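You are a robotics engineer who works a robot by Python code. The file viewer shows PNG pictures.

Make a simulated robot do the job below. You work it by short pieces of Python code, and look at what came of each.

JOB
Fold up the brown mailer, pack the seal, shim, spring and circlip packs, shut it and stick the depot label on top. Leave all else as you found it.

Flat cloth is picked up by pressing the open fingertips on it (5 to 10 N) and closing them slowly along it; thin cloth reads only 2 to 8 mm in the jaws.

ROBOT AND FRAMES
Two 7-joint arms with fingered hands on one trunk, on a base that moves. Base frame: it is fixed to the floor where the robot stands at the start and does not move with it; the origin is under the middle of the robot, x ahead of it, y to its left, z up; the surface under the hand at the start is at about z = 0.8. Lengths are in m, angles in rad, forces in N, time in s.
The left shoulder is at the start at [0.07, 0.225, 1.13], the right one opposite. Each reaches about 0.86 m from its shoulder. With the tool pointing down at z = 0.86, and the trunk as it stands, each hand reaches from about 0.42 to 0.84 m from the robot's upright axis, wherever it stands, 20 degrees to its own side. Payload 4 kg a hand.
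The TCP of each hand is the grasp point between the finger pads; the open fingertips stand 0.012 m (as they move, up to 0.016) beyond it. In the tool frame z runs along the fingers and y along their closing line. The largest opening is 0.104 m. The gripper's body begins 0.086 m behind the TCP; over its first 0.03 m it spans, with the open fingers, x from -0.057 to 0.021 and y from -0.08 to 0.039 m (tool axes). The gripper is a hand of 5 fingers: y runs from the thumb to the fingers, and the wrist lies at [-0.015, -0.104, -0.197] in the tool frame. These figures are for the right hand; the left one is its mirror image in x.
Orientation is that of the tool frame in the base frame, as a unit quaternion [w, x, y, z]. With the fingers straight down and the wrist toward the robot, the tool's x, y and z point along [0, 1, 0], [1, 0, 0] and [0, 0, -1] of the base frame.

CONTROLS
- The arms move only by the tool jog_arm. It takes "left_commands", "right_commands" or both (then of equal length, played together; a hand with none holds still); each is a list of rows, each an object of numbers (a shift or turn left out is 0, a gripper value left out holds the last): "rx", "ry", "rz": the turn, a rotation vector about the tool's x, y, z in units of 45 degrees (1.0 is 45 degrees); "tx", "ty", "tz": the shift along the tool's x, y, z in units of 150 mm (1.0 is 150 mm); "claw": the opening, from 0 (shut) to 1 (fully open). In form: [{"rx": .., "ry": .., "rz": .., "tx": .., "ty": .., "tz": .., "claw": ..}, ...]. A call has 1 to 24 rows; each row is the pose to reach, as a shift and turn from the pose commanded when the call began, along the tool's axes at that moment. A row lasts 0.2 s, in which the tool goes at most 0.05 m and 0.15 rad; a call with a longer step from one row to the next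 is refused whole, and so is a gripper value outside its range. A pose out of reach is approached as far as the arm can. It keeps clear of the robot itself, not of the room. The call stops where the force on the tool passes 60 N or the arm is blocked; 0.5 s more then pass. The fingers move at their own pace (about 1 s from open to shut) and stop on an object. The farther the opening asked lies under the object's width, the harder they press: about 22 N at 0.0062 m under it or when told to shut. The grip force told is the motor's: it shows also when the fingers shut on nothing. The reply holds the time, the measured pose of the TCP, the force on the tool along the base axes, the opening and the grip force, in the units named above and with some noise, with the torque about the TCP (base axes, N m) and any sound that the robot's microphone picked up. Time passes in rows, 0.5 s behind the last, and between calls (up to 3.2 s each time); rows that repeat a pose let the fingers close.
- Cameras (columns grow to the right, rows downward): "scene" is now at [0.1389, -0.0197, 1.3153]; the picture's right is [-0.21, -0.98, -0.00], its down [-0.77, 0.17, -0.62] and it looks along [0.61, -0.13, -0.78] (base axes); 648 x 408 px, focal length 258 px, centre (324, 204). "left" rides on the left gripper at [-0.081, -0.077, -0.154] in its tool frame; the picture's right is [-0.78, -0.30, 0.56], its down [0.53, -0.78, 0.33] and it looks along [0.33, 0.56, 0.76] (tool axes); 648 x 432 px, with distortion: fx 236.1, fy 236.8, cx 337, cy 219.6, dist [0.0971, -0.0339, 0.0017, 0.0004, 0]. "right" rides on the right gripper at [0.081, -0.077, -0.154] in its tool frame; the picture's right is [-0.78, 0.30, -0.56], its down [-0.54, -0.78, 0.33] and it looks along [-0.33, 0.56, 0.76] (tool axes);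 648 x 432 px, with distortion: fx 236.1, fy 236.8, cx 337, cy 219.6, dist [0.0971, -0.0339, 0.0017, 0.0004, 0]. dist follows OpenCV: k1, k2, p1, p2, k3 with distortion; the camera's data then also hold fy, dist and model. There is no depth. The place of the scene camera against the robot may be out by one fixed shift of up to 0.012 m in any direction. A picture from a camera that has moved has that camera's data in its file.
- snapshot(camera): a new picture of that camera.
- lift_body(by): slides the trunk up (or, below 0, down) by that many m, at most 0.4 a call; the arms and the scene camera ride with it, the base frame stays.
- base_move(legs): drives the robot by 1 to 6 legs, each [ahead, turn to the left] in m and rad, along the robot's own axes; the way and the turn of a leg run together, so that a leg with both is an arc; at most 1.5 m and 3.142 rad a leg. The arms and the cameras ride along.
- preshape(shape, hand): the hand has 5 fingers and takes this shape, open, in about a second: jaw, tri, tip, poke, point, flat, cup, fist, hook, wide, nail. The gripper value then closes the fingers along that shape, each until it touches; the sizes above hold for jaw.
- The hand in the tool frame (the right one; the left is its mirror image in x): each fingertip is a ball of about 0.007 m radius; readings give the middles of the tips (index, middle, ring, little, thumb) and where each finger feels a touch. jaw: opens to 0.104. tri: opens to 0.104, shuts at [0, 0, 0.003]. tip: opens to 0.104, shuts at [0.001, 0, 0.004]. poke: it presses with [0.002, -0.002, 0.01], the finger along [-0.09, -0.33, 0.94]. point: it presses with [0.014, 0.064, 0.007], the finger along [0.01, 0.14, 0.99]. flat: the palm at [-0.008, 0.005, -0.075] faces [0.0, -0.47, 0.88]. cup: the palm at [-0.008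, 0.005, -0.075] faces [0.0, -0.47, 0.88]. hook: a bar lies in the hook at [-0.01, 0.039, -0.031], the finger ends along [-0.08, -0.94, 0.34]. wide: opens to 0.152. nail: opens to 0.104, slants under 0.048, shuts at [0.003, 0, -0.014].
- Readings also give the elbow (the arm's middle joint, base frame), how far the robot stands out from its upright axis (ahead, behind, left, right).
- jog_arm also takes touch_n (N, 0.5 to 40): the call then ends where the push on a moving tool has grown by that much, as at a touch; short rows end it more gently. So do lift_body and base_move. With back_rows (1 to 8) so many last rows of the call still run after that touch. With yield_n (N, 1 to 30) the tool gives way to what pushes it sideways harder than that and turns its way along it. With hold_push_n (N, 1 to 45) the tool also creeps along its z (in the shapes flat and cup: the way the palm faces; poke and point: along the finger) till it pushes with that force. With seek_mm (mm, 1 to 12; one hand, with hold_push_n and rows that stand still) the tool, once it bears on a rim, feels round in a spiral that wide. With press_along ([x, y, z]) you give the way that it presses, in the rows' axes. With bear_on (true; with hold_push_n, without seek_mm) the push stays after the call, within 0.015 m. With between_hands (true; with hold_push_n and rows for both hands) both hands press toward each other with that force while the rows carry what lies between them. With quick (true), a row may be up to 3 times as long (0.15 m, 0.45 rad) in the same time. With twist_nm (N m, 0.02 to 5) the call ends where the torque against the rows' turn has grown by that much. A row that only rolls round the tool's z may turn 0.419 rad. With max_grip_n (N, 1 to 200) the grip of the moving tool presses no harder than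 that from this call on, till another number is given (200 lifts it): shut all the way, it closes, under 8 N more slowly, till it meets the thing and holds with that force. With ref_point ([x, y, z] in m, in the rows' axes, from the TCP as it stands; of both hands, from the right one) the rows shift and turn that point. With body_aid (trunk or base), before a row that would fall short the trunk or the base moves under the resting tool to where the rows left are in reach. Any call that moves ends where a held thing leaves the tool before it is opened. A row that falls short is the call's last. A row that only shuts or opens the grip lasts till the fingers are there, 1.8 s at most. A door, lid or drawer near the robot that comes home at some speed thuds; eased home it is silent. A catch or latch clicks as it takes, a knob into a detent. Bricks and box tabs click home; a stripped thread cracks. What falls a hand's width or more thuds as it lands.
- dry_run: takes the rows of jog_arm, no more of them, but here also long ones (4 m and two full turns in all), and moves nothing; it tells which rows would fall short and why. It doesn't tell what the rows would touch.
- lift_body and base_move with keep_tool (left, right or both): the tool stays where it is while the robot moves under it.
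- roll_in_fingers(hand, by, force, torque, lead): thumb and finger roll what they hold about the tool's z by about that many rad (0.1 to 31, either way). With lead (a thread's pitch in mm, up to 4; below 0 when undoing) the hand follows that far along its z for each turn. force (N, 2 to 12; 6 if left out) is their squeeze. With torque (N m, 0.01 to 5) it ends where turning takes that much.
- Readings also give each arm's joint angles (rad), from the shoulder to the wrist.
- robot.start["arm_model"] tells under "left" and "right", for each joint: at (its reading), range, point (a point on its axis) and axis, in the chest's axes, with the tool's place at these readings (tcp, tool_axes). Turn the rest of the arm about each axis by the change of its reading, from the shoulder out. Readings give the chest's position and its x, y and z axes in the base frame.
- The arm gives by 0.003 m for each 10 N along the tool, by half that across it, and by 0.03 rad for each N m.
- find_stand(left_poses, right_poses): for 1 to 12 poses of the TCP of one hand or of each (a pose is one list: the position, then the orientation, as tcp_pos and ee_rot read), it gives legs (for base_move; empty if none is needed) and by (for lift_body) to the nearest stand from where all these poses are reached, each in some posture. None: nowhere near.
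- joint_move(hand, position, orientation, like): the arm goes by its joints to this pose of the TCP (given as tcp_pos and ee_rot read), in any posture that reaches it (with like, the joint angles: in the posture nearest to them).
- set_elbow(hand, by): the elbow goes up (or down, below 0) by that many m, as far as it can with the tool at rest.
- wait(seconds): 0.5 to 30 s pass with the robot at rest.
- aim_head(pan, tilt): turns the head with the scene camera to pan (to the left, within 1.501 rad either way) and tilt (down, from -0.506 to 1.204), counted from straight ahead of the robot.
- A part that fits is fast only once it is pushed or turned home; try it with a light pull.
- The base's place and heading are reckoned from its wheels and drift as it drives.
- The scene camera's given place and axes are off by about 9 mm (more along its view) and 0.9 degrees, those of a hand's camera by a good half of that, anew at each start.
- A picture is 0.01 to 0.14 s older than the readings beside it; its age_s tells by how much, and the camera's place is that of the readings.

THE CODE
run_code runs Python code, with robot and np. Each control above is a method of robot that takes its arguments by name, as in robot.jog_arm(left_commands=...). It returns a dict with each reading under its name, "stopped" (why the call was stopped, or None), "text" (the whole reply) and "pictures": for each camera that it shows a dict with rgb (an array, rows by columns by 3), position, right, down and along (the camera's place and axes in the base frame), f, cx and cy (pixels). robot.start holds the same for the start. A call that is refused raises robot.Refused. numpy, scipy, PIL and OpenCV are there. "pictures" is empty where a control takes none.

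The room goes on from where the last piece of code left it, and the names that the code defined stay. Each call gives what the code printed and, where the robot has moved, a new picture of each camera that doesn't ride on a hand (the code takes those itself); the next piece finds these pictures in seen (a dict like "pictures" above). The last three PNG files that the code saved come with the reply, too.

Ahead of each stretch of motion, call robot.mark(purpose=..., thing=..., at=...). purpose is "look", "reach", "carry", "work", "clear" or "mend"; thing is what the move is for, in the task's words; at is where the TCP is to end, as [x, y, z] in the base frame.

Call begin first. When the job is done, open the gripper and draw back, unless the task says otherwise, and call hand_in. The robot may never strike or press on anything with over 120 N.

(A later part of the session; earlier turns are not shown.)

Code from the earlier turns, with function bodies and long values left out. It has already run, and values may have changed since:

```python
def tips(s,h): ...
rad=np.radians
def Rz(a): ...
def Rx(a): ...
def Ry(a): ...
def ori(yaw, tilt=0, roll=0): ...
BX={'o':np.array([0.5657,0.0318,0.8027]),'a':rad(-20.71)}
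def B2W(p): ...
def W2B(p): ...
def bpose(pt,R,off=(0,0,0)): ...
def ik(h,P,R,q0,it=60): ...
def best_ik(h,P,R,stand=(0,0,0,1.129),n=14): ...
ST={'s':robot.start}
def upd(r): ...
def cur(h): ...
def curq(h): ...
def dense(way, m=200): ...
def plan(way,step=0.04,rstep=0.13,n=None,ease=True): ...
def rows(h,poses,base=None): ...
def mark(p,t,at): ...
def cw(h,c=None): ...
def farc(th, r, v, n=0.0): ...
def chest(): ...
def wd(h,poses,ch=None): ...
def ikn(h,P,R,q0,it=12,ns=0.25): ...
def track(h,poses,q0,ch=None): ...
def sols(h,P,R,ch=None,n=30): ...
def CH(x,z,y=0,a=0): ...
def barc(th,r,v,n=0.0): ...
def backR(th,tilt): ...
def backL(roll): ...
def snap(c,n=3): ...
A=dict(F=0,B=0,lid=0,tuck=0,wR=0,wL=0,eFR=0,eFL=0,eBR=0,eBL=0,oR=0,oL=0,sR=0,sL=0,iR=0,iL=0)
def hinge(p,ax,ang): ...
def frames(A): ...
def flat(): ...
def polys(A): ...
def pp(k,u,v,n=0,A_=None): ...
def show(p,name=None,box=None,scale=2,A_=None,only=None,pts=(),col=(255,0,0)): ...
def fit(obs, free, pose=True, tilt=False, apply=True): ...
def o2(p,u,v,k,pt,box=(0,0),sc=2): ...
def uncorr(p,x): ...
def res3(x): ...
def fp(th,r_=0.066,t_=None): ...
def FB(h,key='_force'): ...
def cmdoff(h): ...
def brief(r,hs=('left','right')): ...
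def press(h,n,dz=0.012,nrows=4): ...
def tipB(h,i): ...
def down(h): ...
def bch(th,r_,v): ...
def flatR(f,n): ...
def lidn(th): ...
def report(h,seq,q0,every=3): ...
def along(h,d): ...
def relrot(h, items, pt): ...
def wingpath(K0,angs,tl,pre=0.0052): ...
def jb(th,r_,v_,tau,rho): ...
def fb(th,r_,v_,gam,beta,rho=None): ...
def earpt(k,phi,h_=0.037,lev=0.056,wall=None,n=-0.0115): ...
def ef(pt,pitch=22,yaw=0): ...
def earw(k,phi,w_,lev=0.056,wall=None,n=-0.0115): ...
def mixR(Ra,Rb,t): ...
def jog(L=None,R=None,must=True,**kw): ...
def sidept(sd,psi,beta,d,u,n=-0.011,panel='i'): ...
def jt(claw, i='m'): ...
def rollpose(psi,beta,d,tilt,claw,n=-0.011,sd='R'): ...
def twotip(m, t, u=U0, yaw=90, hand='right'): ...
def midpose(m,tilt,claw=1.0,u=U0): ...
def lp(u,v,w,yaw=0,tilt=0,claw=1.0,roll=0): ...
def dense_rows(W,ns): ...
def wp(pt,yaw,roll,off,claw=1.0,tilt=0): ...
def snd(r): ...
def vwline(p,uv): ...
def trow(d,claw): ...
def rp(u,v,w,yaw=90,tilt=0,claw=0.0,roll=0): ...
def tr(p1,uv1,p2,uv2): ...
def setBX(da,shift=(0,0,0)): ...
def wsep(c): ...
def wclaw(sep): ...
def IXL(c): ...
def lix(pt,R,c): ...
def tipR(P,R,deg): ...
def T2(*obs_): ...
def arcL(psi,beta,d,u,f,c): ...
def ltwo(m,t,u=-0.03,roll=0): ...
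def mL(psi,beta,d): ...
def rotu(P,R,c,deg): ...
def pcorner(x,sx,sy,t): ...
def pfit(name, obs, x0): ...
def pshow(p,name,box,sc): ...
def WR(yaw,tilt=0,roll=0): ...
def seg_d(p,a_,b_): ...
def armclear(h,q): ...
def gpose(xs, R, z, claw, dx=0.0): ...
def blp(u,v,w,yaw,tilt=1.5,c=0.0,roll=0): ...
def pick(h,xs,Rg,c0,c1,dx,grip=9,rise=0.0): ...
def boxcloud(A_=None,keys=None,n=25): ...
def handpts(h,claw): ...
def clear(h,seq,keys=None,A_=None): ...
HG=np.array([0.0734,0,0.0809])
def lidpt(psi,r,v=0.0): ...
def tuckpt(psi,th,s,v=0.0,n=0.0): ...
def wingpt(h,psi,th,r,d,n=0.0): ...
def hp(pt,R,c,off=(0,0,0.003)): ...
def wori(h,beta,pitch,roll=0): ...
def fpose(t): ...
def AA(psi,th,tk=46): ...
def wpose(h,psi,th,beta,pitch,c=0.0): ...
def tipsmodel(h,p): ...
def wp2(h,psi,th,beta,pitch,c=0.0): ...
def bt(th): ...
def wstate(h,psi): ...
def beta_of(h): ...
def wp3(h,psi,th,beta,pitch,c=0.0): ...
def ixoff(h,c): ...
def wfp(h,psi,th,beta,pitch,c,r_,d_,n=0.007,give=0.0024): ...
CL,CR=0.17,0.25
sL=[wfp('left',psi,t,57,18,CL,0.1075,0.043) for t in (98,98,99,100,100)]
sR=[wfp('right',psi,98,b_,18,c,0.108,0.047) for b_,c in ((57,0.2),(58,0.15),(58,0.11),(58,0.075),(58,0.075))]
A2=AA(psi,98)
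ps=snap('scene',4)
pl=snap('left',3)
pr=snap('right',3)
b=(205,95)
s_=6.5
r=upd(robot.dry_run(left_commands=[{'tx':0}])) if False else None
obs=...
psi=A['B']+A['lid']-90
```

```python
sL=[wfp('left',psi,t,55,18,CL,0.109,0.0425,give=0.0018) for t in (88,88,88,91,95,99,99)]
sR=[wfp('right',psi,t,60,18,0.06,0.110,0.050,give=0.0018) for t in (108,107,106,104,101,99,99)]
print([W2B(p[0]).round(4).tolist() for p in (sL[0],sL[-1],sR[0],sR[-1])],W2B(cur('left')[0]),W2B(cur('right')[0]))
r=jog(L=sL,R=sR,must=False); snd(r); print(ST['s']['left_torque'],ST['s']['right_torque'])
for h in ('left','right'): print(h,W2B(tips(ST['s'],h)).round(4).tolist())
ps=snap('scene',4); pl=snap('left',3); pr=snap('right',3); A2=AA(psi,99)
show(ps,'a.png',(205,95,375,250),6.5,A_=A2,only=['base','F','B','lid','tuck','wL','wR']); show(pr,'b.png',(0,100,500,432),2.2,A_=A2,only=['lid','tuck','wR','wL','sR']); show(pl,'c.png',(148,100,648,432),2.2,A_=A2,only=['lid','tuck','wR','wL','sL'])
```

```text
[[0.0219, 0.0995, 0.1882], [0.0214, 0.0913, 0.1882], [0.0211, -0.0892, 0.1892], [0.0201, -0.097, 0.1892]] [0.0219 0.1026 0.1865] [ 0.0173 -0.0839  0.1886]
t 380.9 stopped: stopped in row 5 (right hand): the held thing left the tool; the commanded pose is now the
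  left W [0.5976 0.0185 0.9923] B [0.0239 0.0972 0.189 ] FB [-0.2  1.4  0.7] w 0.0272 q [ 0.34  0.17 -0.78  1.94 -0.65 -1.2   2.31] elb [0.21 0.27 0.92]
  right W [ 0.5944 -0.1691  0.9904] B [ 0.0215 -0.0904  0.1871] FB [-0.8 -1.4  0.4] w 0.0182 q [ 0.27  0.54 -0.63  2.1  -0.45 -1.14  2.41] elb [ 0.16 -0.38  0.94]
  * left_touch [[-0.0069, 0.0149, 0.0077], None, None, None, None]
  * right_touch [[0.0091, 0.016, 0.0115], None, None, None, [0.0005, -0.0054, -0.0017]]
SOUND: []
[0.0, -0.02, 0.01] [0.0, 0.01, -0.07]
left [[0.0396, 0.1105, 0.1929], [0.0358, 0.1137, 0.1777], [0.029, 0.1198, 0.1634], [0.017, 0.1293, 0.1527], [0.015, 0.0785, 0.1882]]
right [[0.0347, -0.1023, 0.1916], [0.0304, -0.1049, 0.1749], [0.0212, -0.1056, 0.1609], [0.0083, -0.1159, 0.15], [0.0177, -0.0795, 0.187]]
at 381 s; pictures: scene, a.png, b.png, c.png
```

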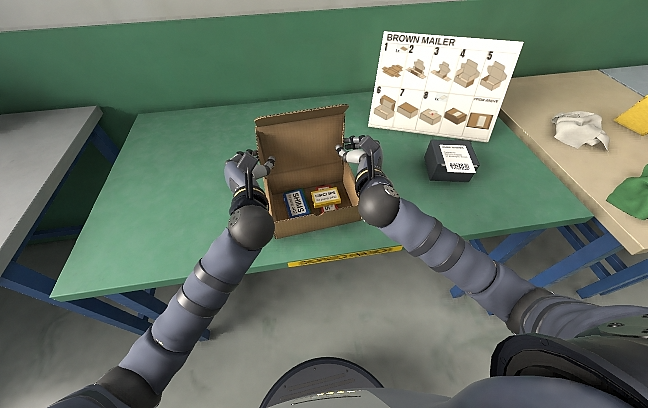

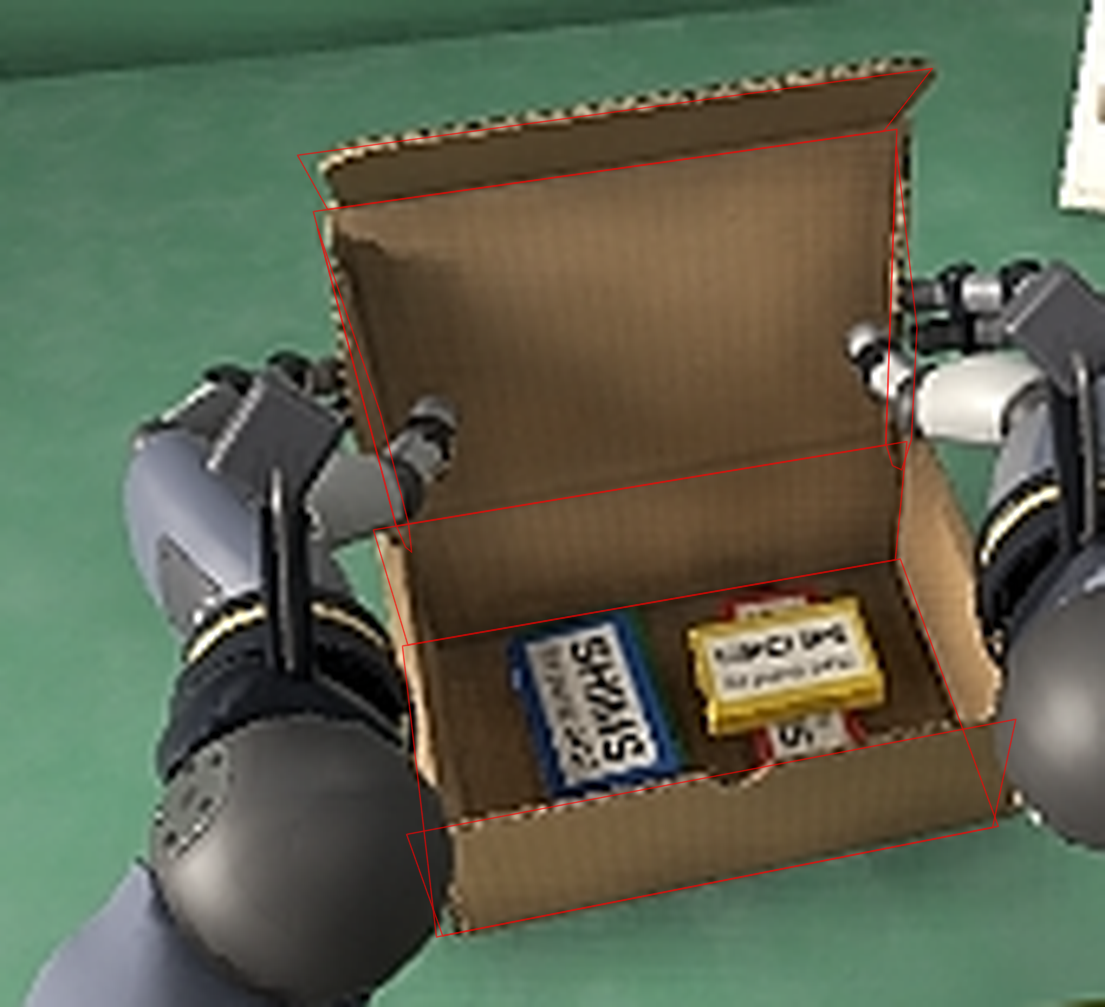

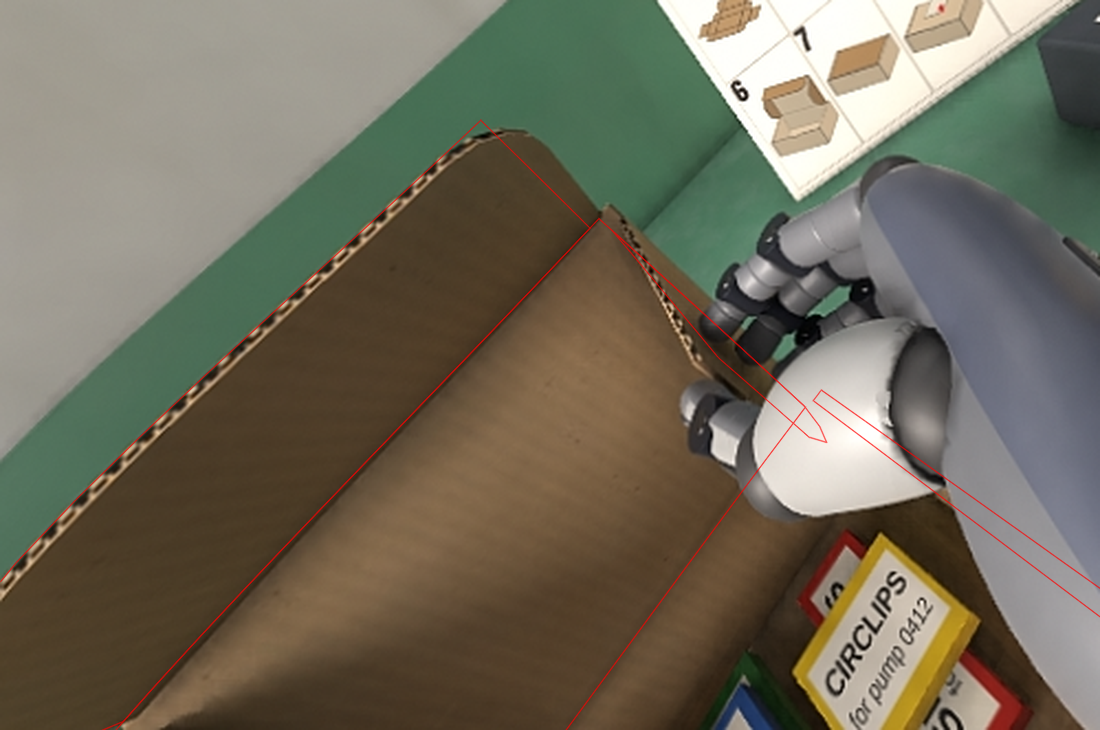

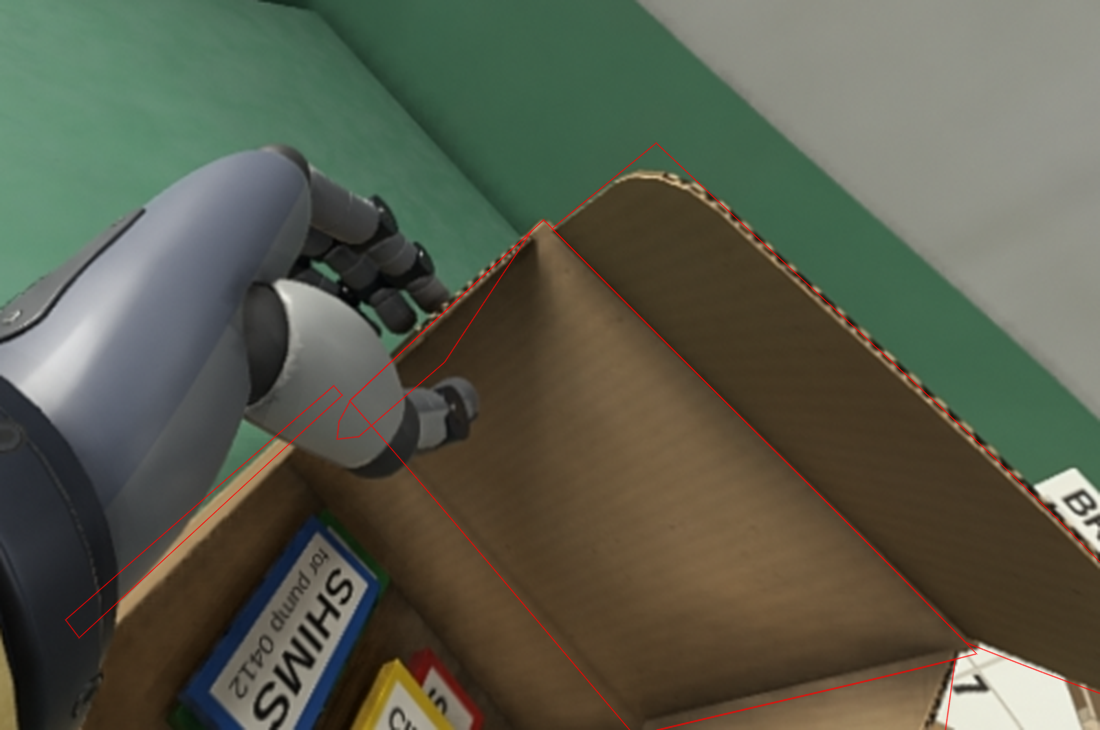

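```python
PLc,RL=cur('left'); PRc,RR=cur('right'); vv=Rz(BX['a'])@np.array([0,1.,0])
print(cmdoff('left'),cmdoff('right'))
sL=[(PLc-vv*d_,RL,None) for d_ in (0.004,0.008,0.0115)]; sR=[(PRc+vv*d_,RR,None) for d_ in (0.001,0.002,0.002)]
r=jog(L=sL,R=sR,must=False); snd(r); print(ST['s']['left_torque'],ST['s']['right_torque'])
for h in ('left','right'): print(h,W2B(tips(ST['s'],h)).round(4).tolist())
ps=snap('scene',4); pl=snap('left',3); pr=snap('right',3); A2=AA(psi,99)
show(ps,'a.png',(205,95,375,250),6.5,A_=A2,only=['base','F','B','lid','tuck','wL','wR']); show(pr,'b.png',(0,100,500,432),2.2,A_=A2,only=['lid','tuck','wR','wL','sR']); show(pl,'c.png',(148,100,648,432),2.2,A_=A2,only=['lid','tuck','wR','wL','sL'])
```

```text
[-0.0008 -0.0004 -0.0005] [-0.0003  0.001   0.    ]
t 381.9 stopped: 
  left W [0.598  0.0082 0.9923] B [0.0243 0.0869 0.189 ] FB [-1.3  2.9 -0.7] w 0.0278 q [ 0.35  0.14 -0.8   1.92 -0.67 -1.21  2.3 ] elb [0.21 0.26 0.92]
  right W [ 0.5959 -0.166   0.9906] B [ 0.023  -0.0873  0.1873] FB [ 0.7 -3.3  0.1] w 0.0189 q [ 0.27  0.53 -0.64  2.09 -0.46 -1.14  2.41] elb [ 0.16 -0.38  0.94]
  * left_touch [[-0.0084, 0.0196, 0.0105], None, None, None, None]
  * right_touch [[0.0098, 0.0179, 0.0121], None, None, None, [0.0003, -0.0045, -0.0025]]
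SOUND: []
[0.0, 0.0, 0.09] [0.01, -0.01, -0.13]
left [[0.0406, 0.101, 0.1933], [0.0363, 0.1034, 0.1777], [0.0295, 0.1096, 0.1635], [0.0175, 0.1191, 0.1527], [0.0154, 0.0682, 0.1882]]
right [[0.0371, -0.0996, 0.1912], [0.0307, -0.1005, 0.1755], [0.0219, -0.1001, 0.1609], [0.0084, -0.1111, 0.1499], [0.0191, -0.0771, 0.1883]]
at 382 s; pictures: scene, a.png, b.png, c.png
```

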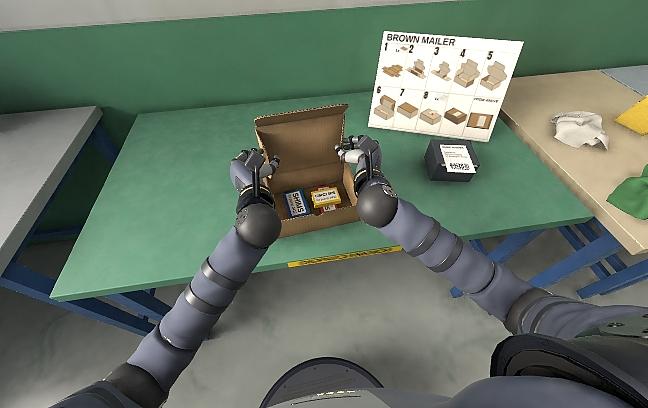

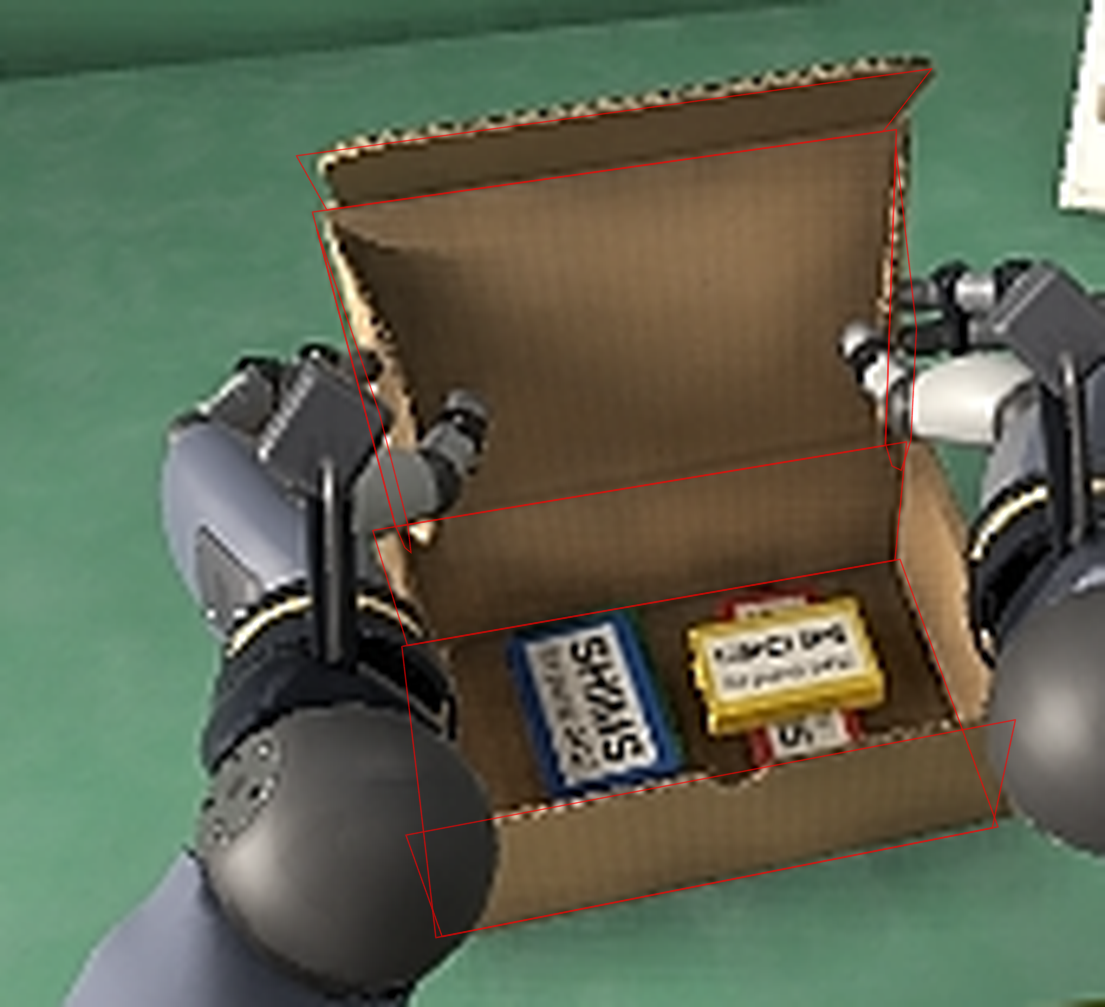

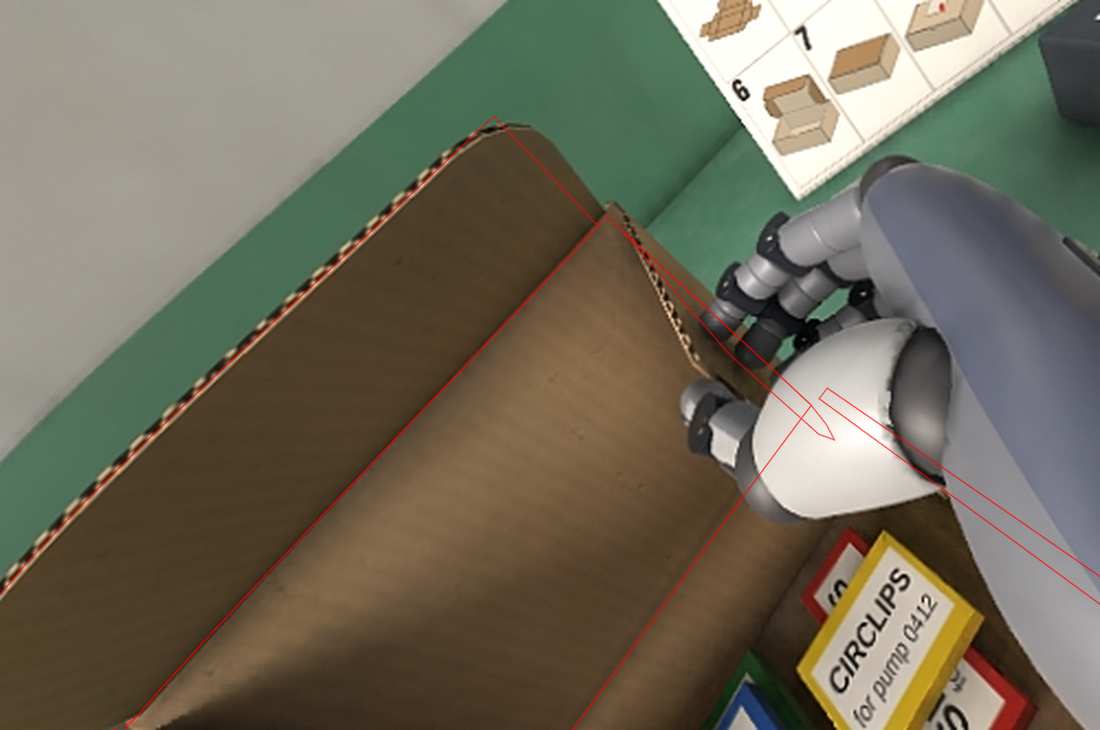

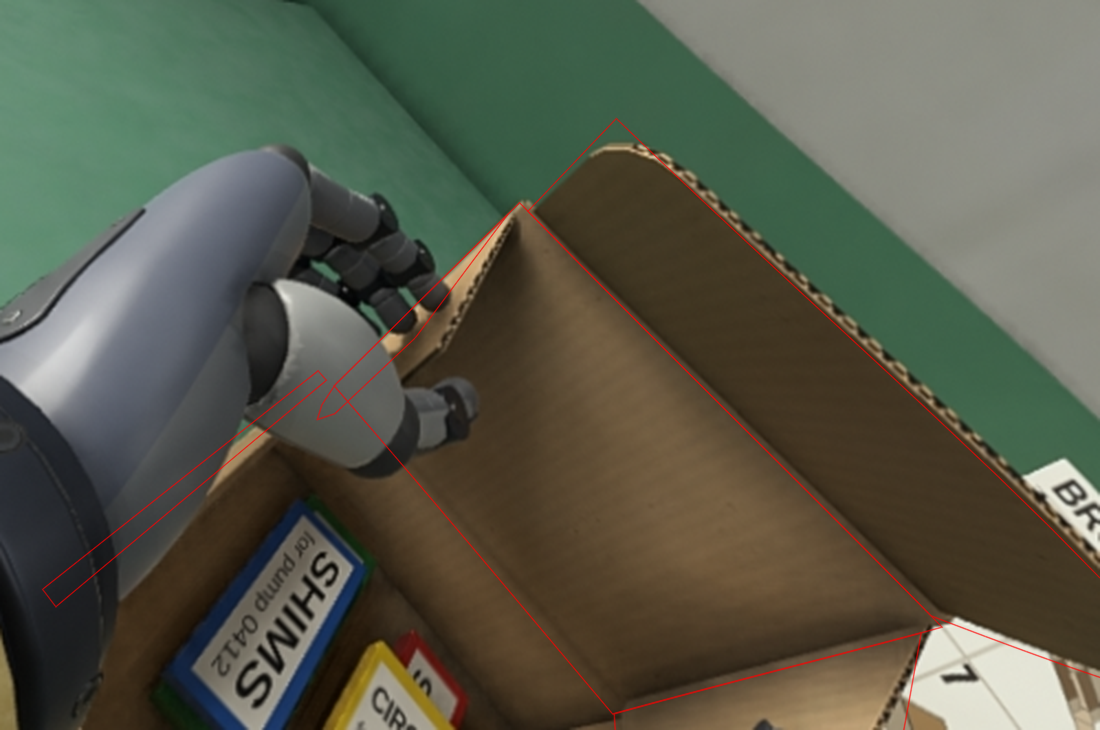

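```python
A['wL']=103; A['wR']=108
obs=[o2(ps,1010,815,'base',(-0.078,-0.1155),b,s_),o2(ps,910,120,'lid',(0.309,-0.106),b,s_),o2(ps,325,208,'lid',(0.309,0.106),b,s_),o2(ps,738,772,'F',(-0.159,0),b,s_),o2(ps,905,553,'base',(0.078,-0.11),b,s_),
     o2(pr,612,203,'lid',(0.309,-0.106),(0,100),2.2),o2(pr,701,368,'wR',(0.275,-0.18),(0,100),2.2),o2(pr,122,724,'lid',(0.309,0.106),(0,100),2.2),
     o2(pl,524,201,'lid',(0.309,0.106),(148,100),2.2),o2(pl,950,618,'lid',(0.309,-0.106),(148,100),2.2),o2(pl,442,350,'wL',(0.275,0.18),(148,100),2.2)]
x=fit(obs,['lid','wR','wL']); print(BX,np.degrees(BX['a'])); psi=A['B']+A['lid']-90
IXB={h:W2B(tips(ST['s'],h)[0]) for h in ('left','right')}; OFFI={h:np.array(ST['s'][h+'_fingertips'][0]) for h in IXB}; BP={h:beta_of(h) for h in IXB}; OF={h:cmdoff(h) for h in IXB}
print(IXB,BP,OF,psi)
def low(h,ps_,pitch,dv=0.0,dr=0.0):
    rel=IXB[h]-HG; rel=Ry(-rad(ps_-psi))@rel; rr=np.hypot(rel[0],rel[2]); rel[[0,2]]*=(rr-dr)/rr; rel[1]+=dv*(1 if h=='left' else -1)
    P,R=bpose(HG+rel,wori(h,BP[h][0],pitch),OFFI[h]); return (P+OF[h],R,None)
steps=[(2,18.5,0.0003),(9,20,0.0008),(16,21.5,0.0012),(23,23,0.0015),(30,24.5,0.0015)]
steps2=[(37,26,0.0015),(44,28,0.0015)]
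for h in IXB:
    for st in steps[-1:]+steps2:
        p=low(h,st[0],st[1],0,st[2]); X=W2B(p[0]+np.array(ST['s'][h+'_fingertips'])@p[1].T); print(h,st[0],X.round(3).tolist(),clear(h,[(p[0],p[1],0.2)],['tuck'],AA(st[0],105)))
jog(L=[low('left',s[0],s[1],0,s[2]) for s in steps+steps2],R=[low('right',s[0],s[1],0,s[2]) for s in steps+steps2],dry=True);
```

```text
shift [ 0.0016 -0.0046  0.    ] yaw,pitch,roll [ 0.9 -0.   0. ] {'lid': np.float64(-7.1), 'wR': np.float64(109.2), 'wL': np.float64(103.5)} res [-1.1  0.5 -1.3  0.2 -0.6  0.1 -0.9 -0.4 -2.6  0.4 -1.6  2.2 -0.7 -0.9  2.8 -0.2  0.5  2.9 -2.5  2.6 -1.2  3. ]
{'o': array([ 0.5749, -0.0832,  0.8033]), 'a': np.float64(0.011895072694196044)} 0.6815374623787427
{'left': array([0.0408, 0.105 , 0.1933]), 'right': array([ 0.0339, -0.0956,  0.1912])} {'left': (np.float64(54.141529666261576), np.float64(18.195211188078133)), 'right': (np.float64(61.216083550051884), np.float64(17.92387252337577))} {'left': array([-0.0012, -0.0013, -0.0006]), 'right': array([-0.0021, -0.0002, -0.0001])} -3.88468229066369
left 30 [[-0.016, 0.104, 0.154], [-0.022, 0.107, 0.14], [-0.03, 0.114, 0.126], [-0.043, 0.125, 0.117], [-0.043, 0.072, 0.15]] [0.043]
left 37 [[-0.025, 0.104, 0.143], [-0.031, 0.107, 0.128], [-0.039, 0.115, 0.115], [-0.052, 0.125, 0.107], [-0.051, 0.072, 0.138]] [0.038]
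left 44 [[-0.032, 0.104, 0.131], [-0.038, 0.108, 0.116], [-0.047, 0.115, 0.104], [-0.06, 0.126, 0.096], [-0.058, 0.072, 0.126]] [0.025]
right 30 [[-0.022, -0.096, 0.15], [-0.03, -0.097, 0.135], [-0.04, -0.098, 0.121], [-0.055, -0.109, 0.112], [-0.04, -0.073, 0.147]] [0.046]
right 37 [[-0.029, -0.096, 0.138], [-0.038, -0.098, 0.123], [-0.048, -0.098, 0.11], [-0.063, -0.11, 0.101], [-0.047, -0.073, 0.135]] [0.043]
right 44 [[-0.036, -0.096, 0.125], [-0.044, -0.098, 0.111], [-0.055, -0.099, 0.097], [-0.07, -0.11, 0.09], [-0.054, -0.073, 0.123]] [0.029]
7 rows: every row is in reach
at 382 s; pictures: scene
```

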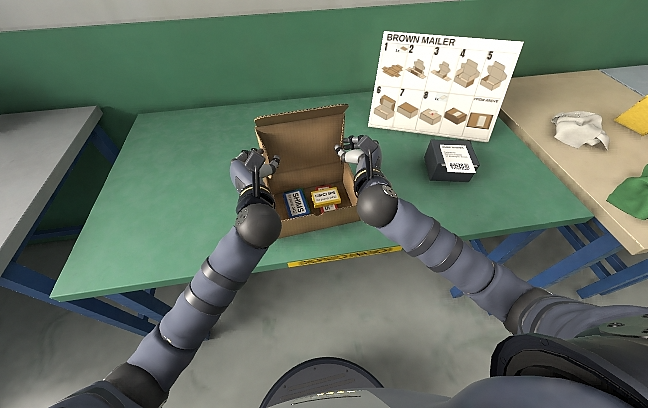

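```python
mark('work','mailer lid',low('right',42,30)[0])
r=jog(L=[low('left',s[0],s[1],0,s[2]) for s in steps],R=[low('right',s[0],s[1],0,s[2]) for s in steps],must=False); snd(r)
for h in ('left','right'): print(h,W2B(tips(ST['s'],h)).round(4).tolist())
ps=snap('scene',4); pl=snap('left',3); pr=snap('right',3); A2=dict(A); A2['lid']=30+90-A['B']
show(ps,'a.png',(205,95,375,250),6.5,A_=A2,only=['base','F','B','lid','tuck','wL','wR']); show(pr,'b.png',(0,100,500,432),2.2,A_=A2,only=['lid','tuck','wR','wL','sR']); show(pl,'c.png',(148,100,648,432),2.2,A_=A2,only=['lid','tuck','wR','wL','sL'])
```

```text
t 382.9 stopped: stopped in row 4 (right hand): the held thing left the tool; the commanded pose is now the
  left W [0.5724 0.006  0.9818] B [-0.0014  0.0893  0.1785] FB [0.2 0.4 0.8] w 0.0275 q [ 0.3   0.15 -0.83  1.97 -0.71 -1.25  2.3 ] elb [0.19 0.26 0.91]
  right W [ 0.5694 -0.1682  0.9777] B [-0.0065 -0.0849  0.1744] FB [ 0.4 -0.4 -0.2] w 0.0185 q [ 0.2   0.55 -0.63  2.16 -0.47 -1.17  2.39] elb [ 0.15 -0.39  0.94]
  * left_touch [[-0.0065, 0.0129, 0.0079], None, None, None, None]
SOUND: []
left [[0.0125, 0.1014, 0.1822], [0.0106, 0.1057, 0.1672], [0.0036, 0.1122, 0.1532], [-0.0085, 0.1221, 0.1428], [-0.0106, 0.0706, 0.1776]]
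right [[0.0041, -0.0932, 0.1786], [0.0008, -0.0984, 0.1626], [-0.0085, -0.0981, 0.1483], [-0.0225, -0.1092, 0.1378], [-0.0094, -0.076, 0.1751]]
at 383 s; pictures: scene, a.png, b.png, c.png
```

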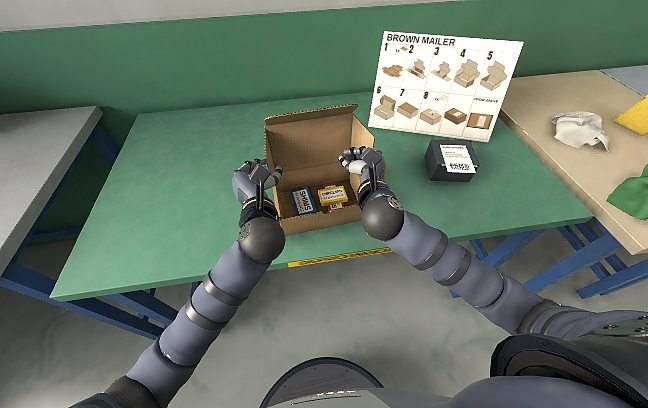

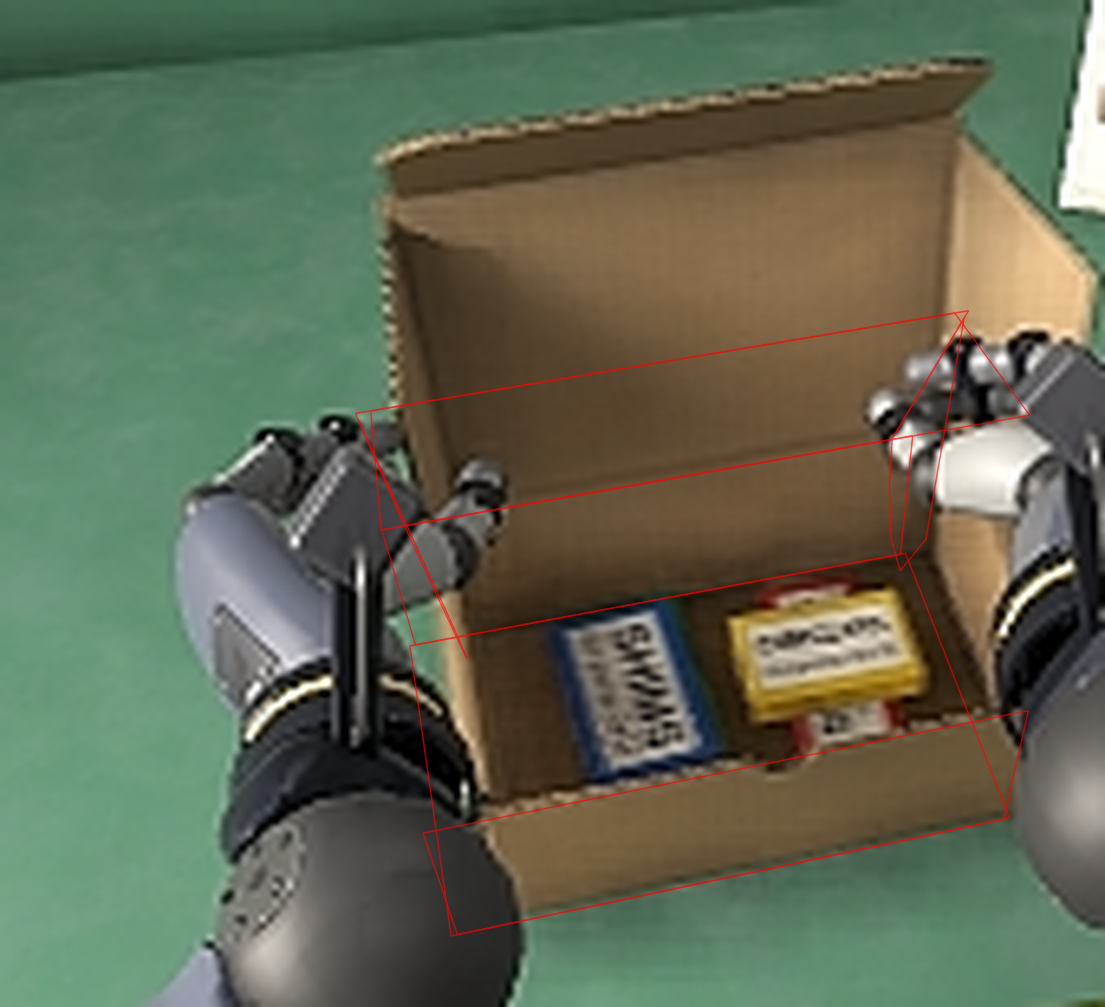

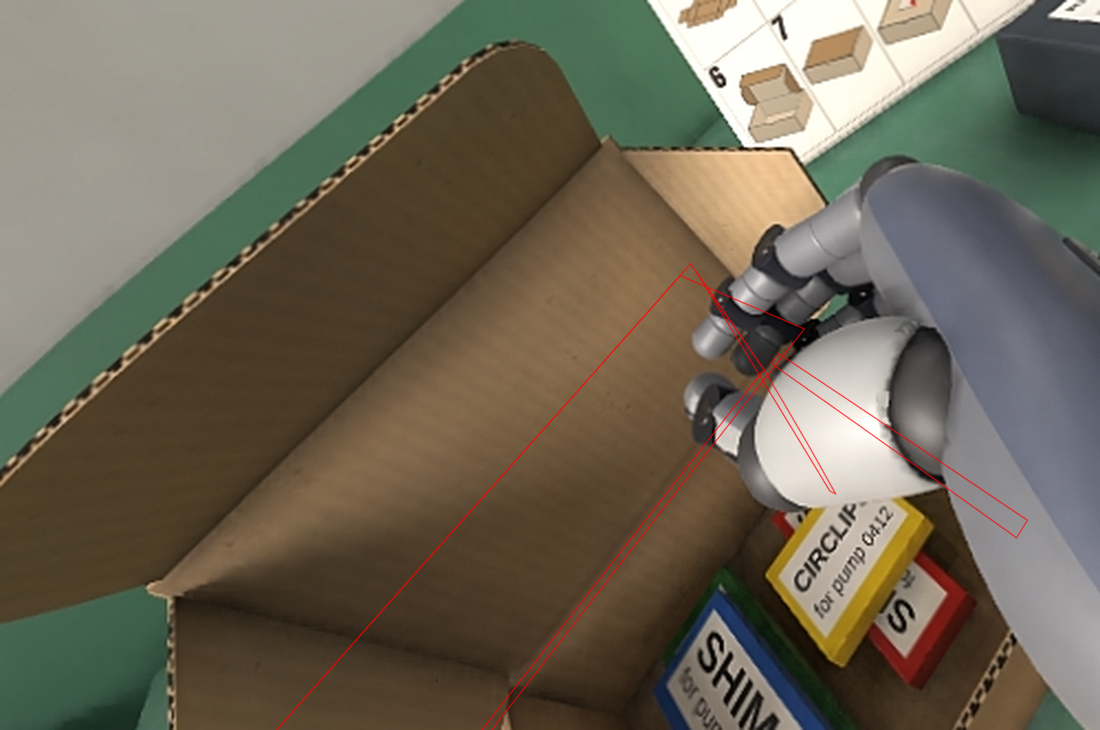

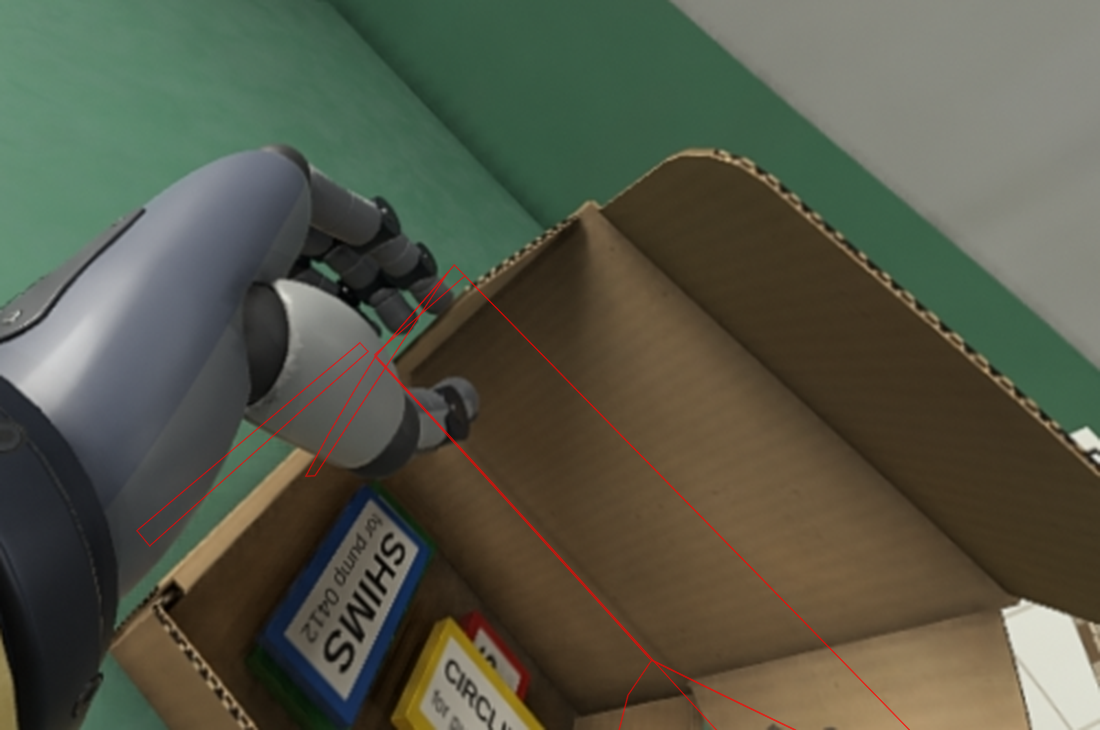

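```python
A['wL']=83; A['wR']=55; BX['o']=BX['o']+[0.008,-0.015,0]
obs=[o2(ps,959,118,'lid',(0.309,-0.106),b,s_),o2(ps,381,200,'lid',(0.309,0.106),b,s_),o2(ps,782,757,'F',(-0.159,0),b,s_),o2(ps,1098,278,'wR',(0.275,-0.18),b,s_),
     o2(pr,610,138,'lid',(0.309,-0.106),(0,100),2.2),o2(pr,794,149,'wR',(0.275,-0.18),(0,100),2.2),o2(pr,149,588,'lid',(0.309,0.106),(0,100),2.2),o2(pr,512,684,'lid',(0.159,0.106),(0,100),2.2),
     o2(pl,591,201,'lid',(0.309,0.106),(148,100),2.2),o2(pl,1025,600,'lid',(0.309,-0.106),(148,100),2.2),o2(pl,462,296,'wL',(0.275,0.18),(148,100),2.2),o2(pl,693,688,'lid',(0.159,-0.106),(148,100),2.2),o2(pl,152,608,'F',(-0.159,0.1155),(148,100),2.2)]
x=fit(obs,['lid','wR','wL']); print(BX,np.degrees(BX['a'])); psi=A['B']+A['lid']-90
show(ps,'a.png',(215,95,395,250),5.5,only=['base','F','B','lid','tuck','wL','wR','sL','sR']); show(pr,'b.png',(0,100,500,432),2.2,only=['lid','tuck','wR','wL','sR','B']); show(pl,'c.png',(148,100,648,432),2.2,only=['lid','tuck','wR','wL','sL','B'])
for h in ('left','right'): print(h,W2B(tips(ST['s'],h)).round(4).tolist(),beta_of(h))
```

```text
shift [-0.0053 -0.0067 -0.    ] yaw,pitch,roll [-0.4 -0.  -0. ] {'lid': np.float64(-5.5), 'wR': np.float64(58.2), 'wL': np.float64(80.7)} res [ 0.5 -0.2  0.8  0.1  0.7 -0.5  1.8 -0.1 -2.6  2.6 -1.   0.1 -1.   1.9 -0.2 -0.5  2.4  2.8 -1.1  5.2  1.8 -1.  -4.4  2.   1.2  0.1]
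{'o': array([ 0.5776, -0.1049,  0.8033]), 'a': np.float64(0.004183288730587245)} 0.2396847887472888
left [[0.0091, 0.1232, 0.1822], [0.0071, 0.1275, 0.1672], [0.0001, 0.1339, 0.1532], [-0.012, 0.1437, 0.1428], [-0.0138, 0.0923, 0.1776]] (np.float64(54.70715904551993), np.float64(19.59245084763137))
right [[0.0022, -0.0715, 0.1786], [-0.0011, -0.0767, 0.1626], [-0.0104, -0.0765, 0.1483], [-0.0243, -0.0877, 0.1378], [-0.0114, -0.0544, 0.1751]] (np.float64(60.47096171801964), np.float64(19.97025417142835))
at 383 s; pictures: a.png, b.png, c.png
```

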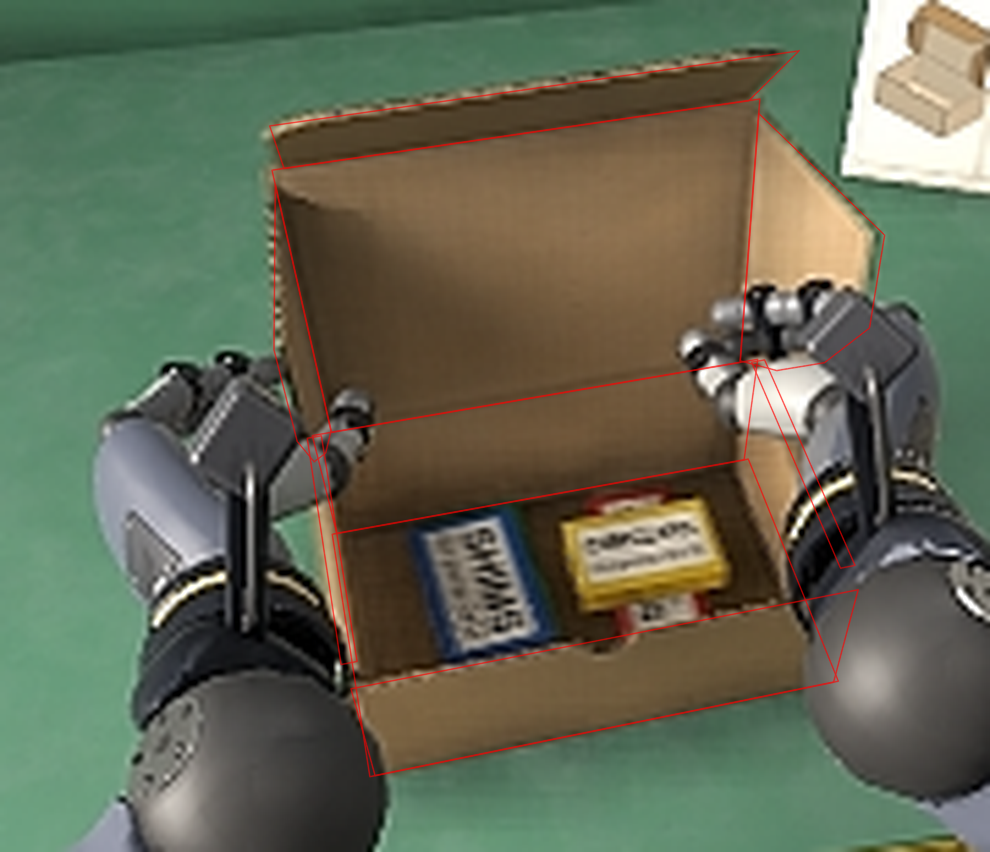

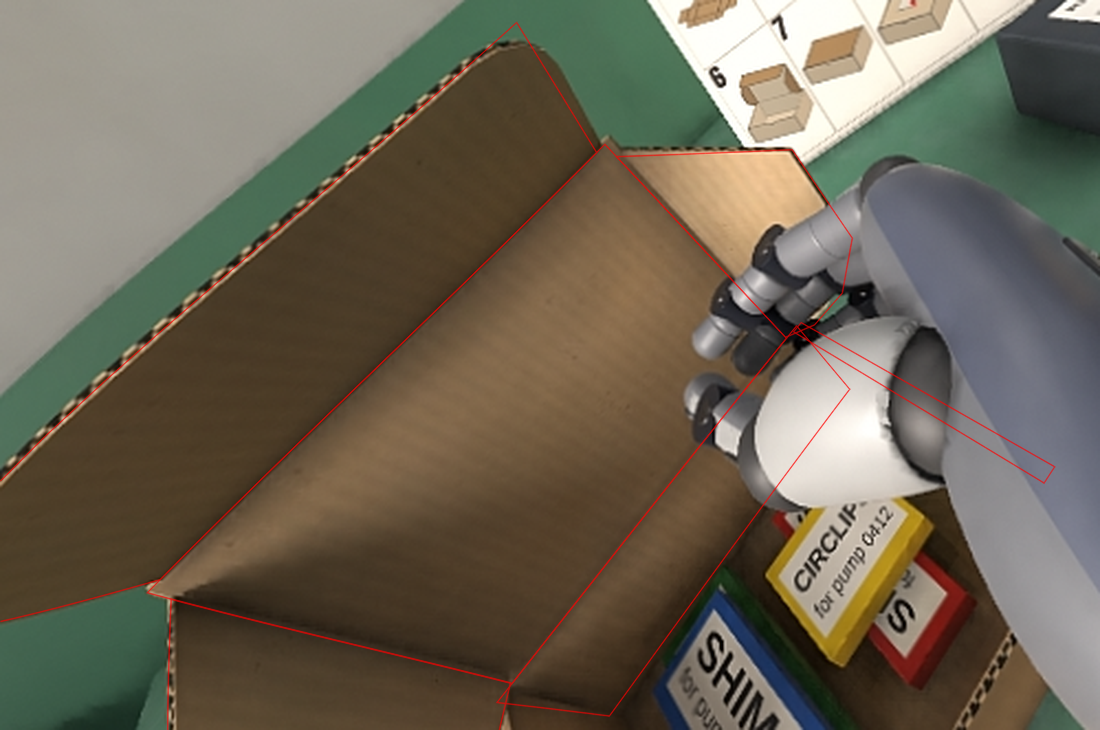

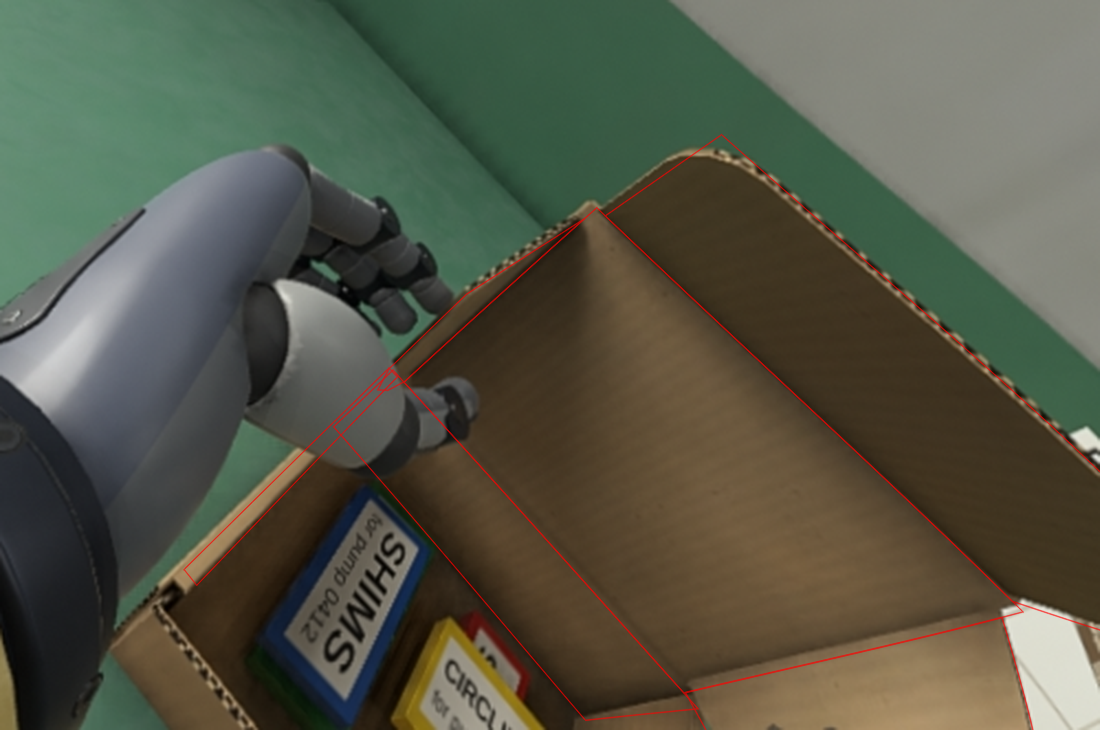

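```python
RW,DW=0.104,0.056
gL=wpose('left',psi,62,56,28,0.26); gR=wpose('right',psi,58,56,28,0.40)
PR,RR=cur('right'); RRb=Rz(-BX['a'])@RR; Rg_=wori('right',56,28)
wayR=[(PR,RR,0.1),hp((-0.035,-0.10,0.18),mixR(RRb,Rg_,0.4),0.36),hp((-0.012,-0.15,0.19),mixR(RRb,Rg_,0.8),0.42),hp(wingpt('right',psi,58,RW,DW+0.018),Rg_,0.42),gR]
sR=plan(wayR,0.02,0.1); n=len(sR); print(n,clear('right',sR))
sL=plan([cw('left',0.26),gL],0.02,0.1,n=n)
jog(L=sL,R=sR,dry=True)
mark('mend','mailer lid wings',gR[0])
r=jog(L=sL,R=sR,must=False); snd(r)
ps=snap('scene',4); pl=snap('left',3); pr=snap('right',3); A['wL']=60
show(ps,'a.png',(215,95,395,250),6,only=['base','F','B','lid','tuck','wL','wR']); show(pr,'b.png',(0,100,500,432),2.2,only=['lid','tuck','wR','wL','sR']); show(pl,'c.png',(148,100,648,432),2.2,only=['lid','tuck','wR','wL','sL'])
```

```text
9 [0.044 0.046 0.034 0.02  0.017 0.028 0.033 0.027 0.028]
9 rows: every row is in reach
t 385.8 stopped: 
  left W [0.6022 0.0293 0.9909] B [0.0252 0.1341 0.1876] FB [-0.7  0.4  1.6] w 0.041 q [ 0.46  0.19 -0.81  1.95 -0.48 -1.42  2.19] elb [0.24 0.28 0.93]
  right W [ 0.6046 -0.2382  0.9956] B [ 0.0265 -0.1334  0.1923] FB [-0.  -0.1  0.6] w 0.0407 q [ 0.33  0.79 -0.54  2.1  -0.05 -1.08  2.24] elb [ 0.17 -0.45  1.  ]
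SOUND: []
at 386 s; pictures: scene, a.png, b.png, c.png
```

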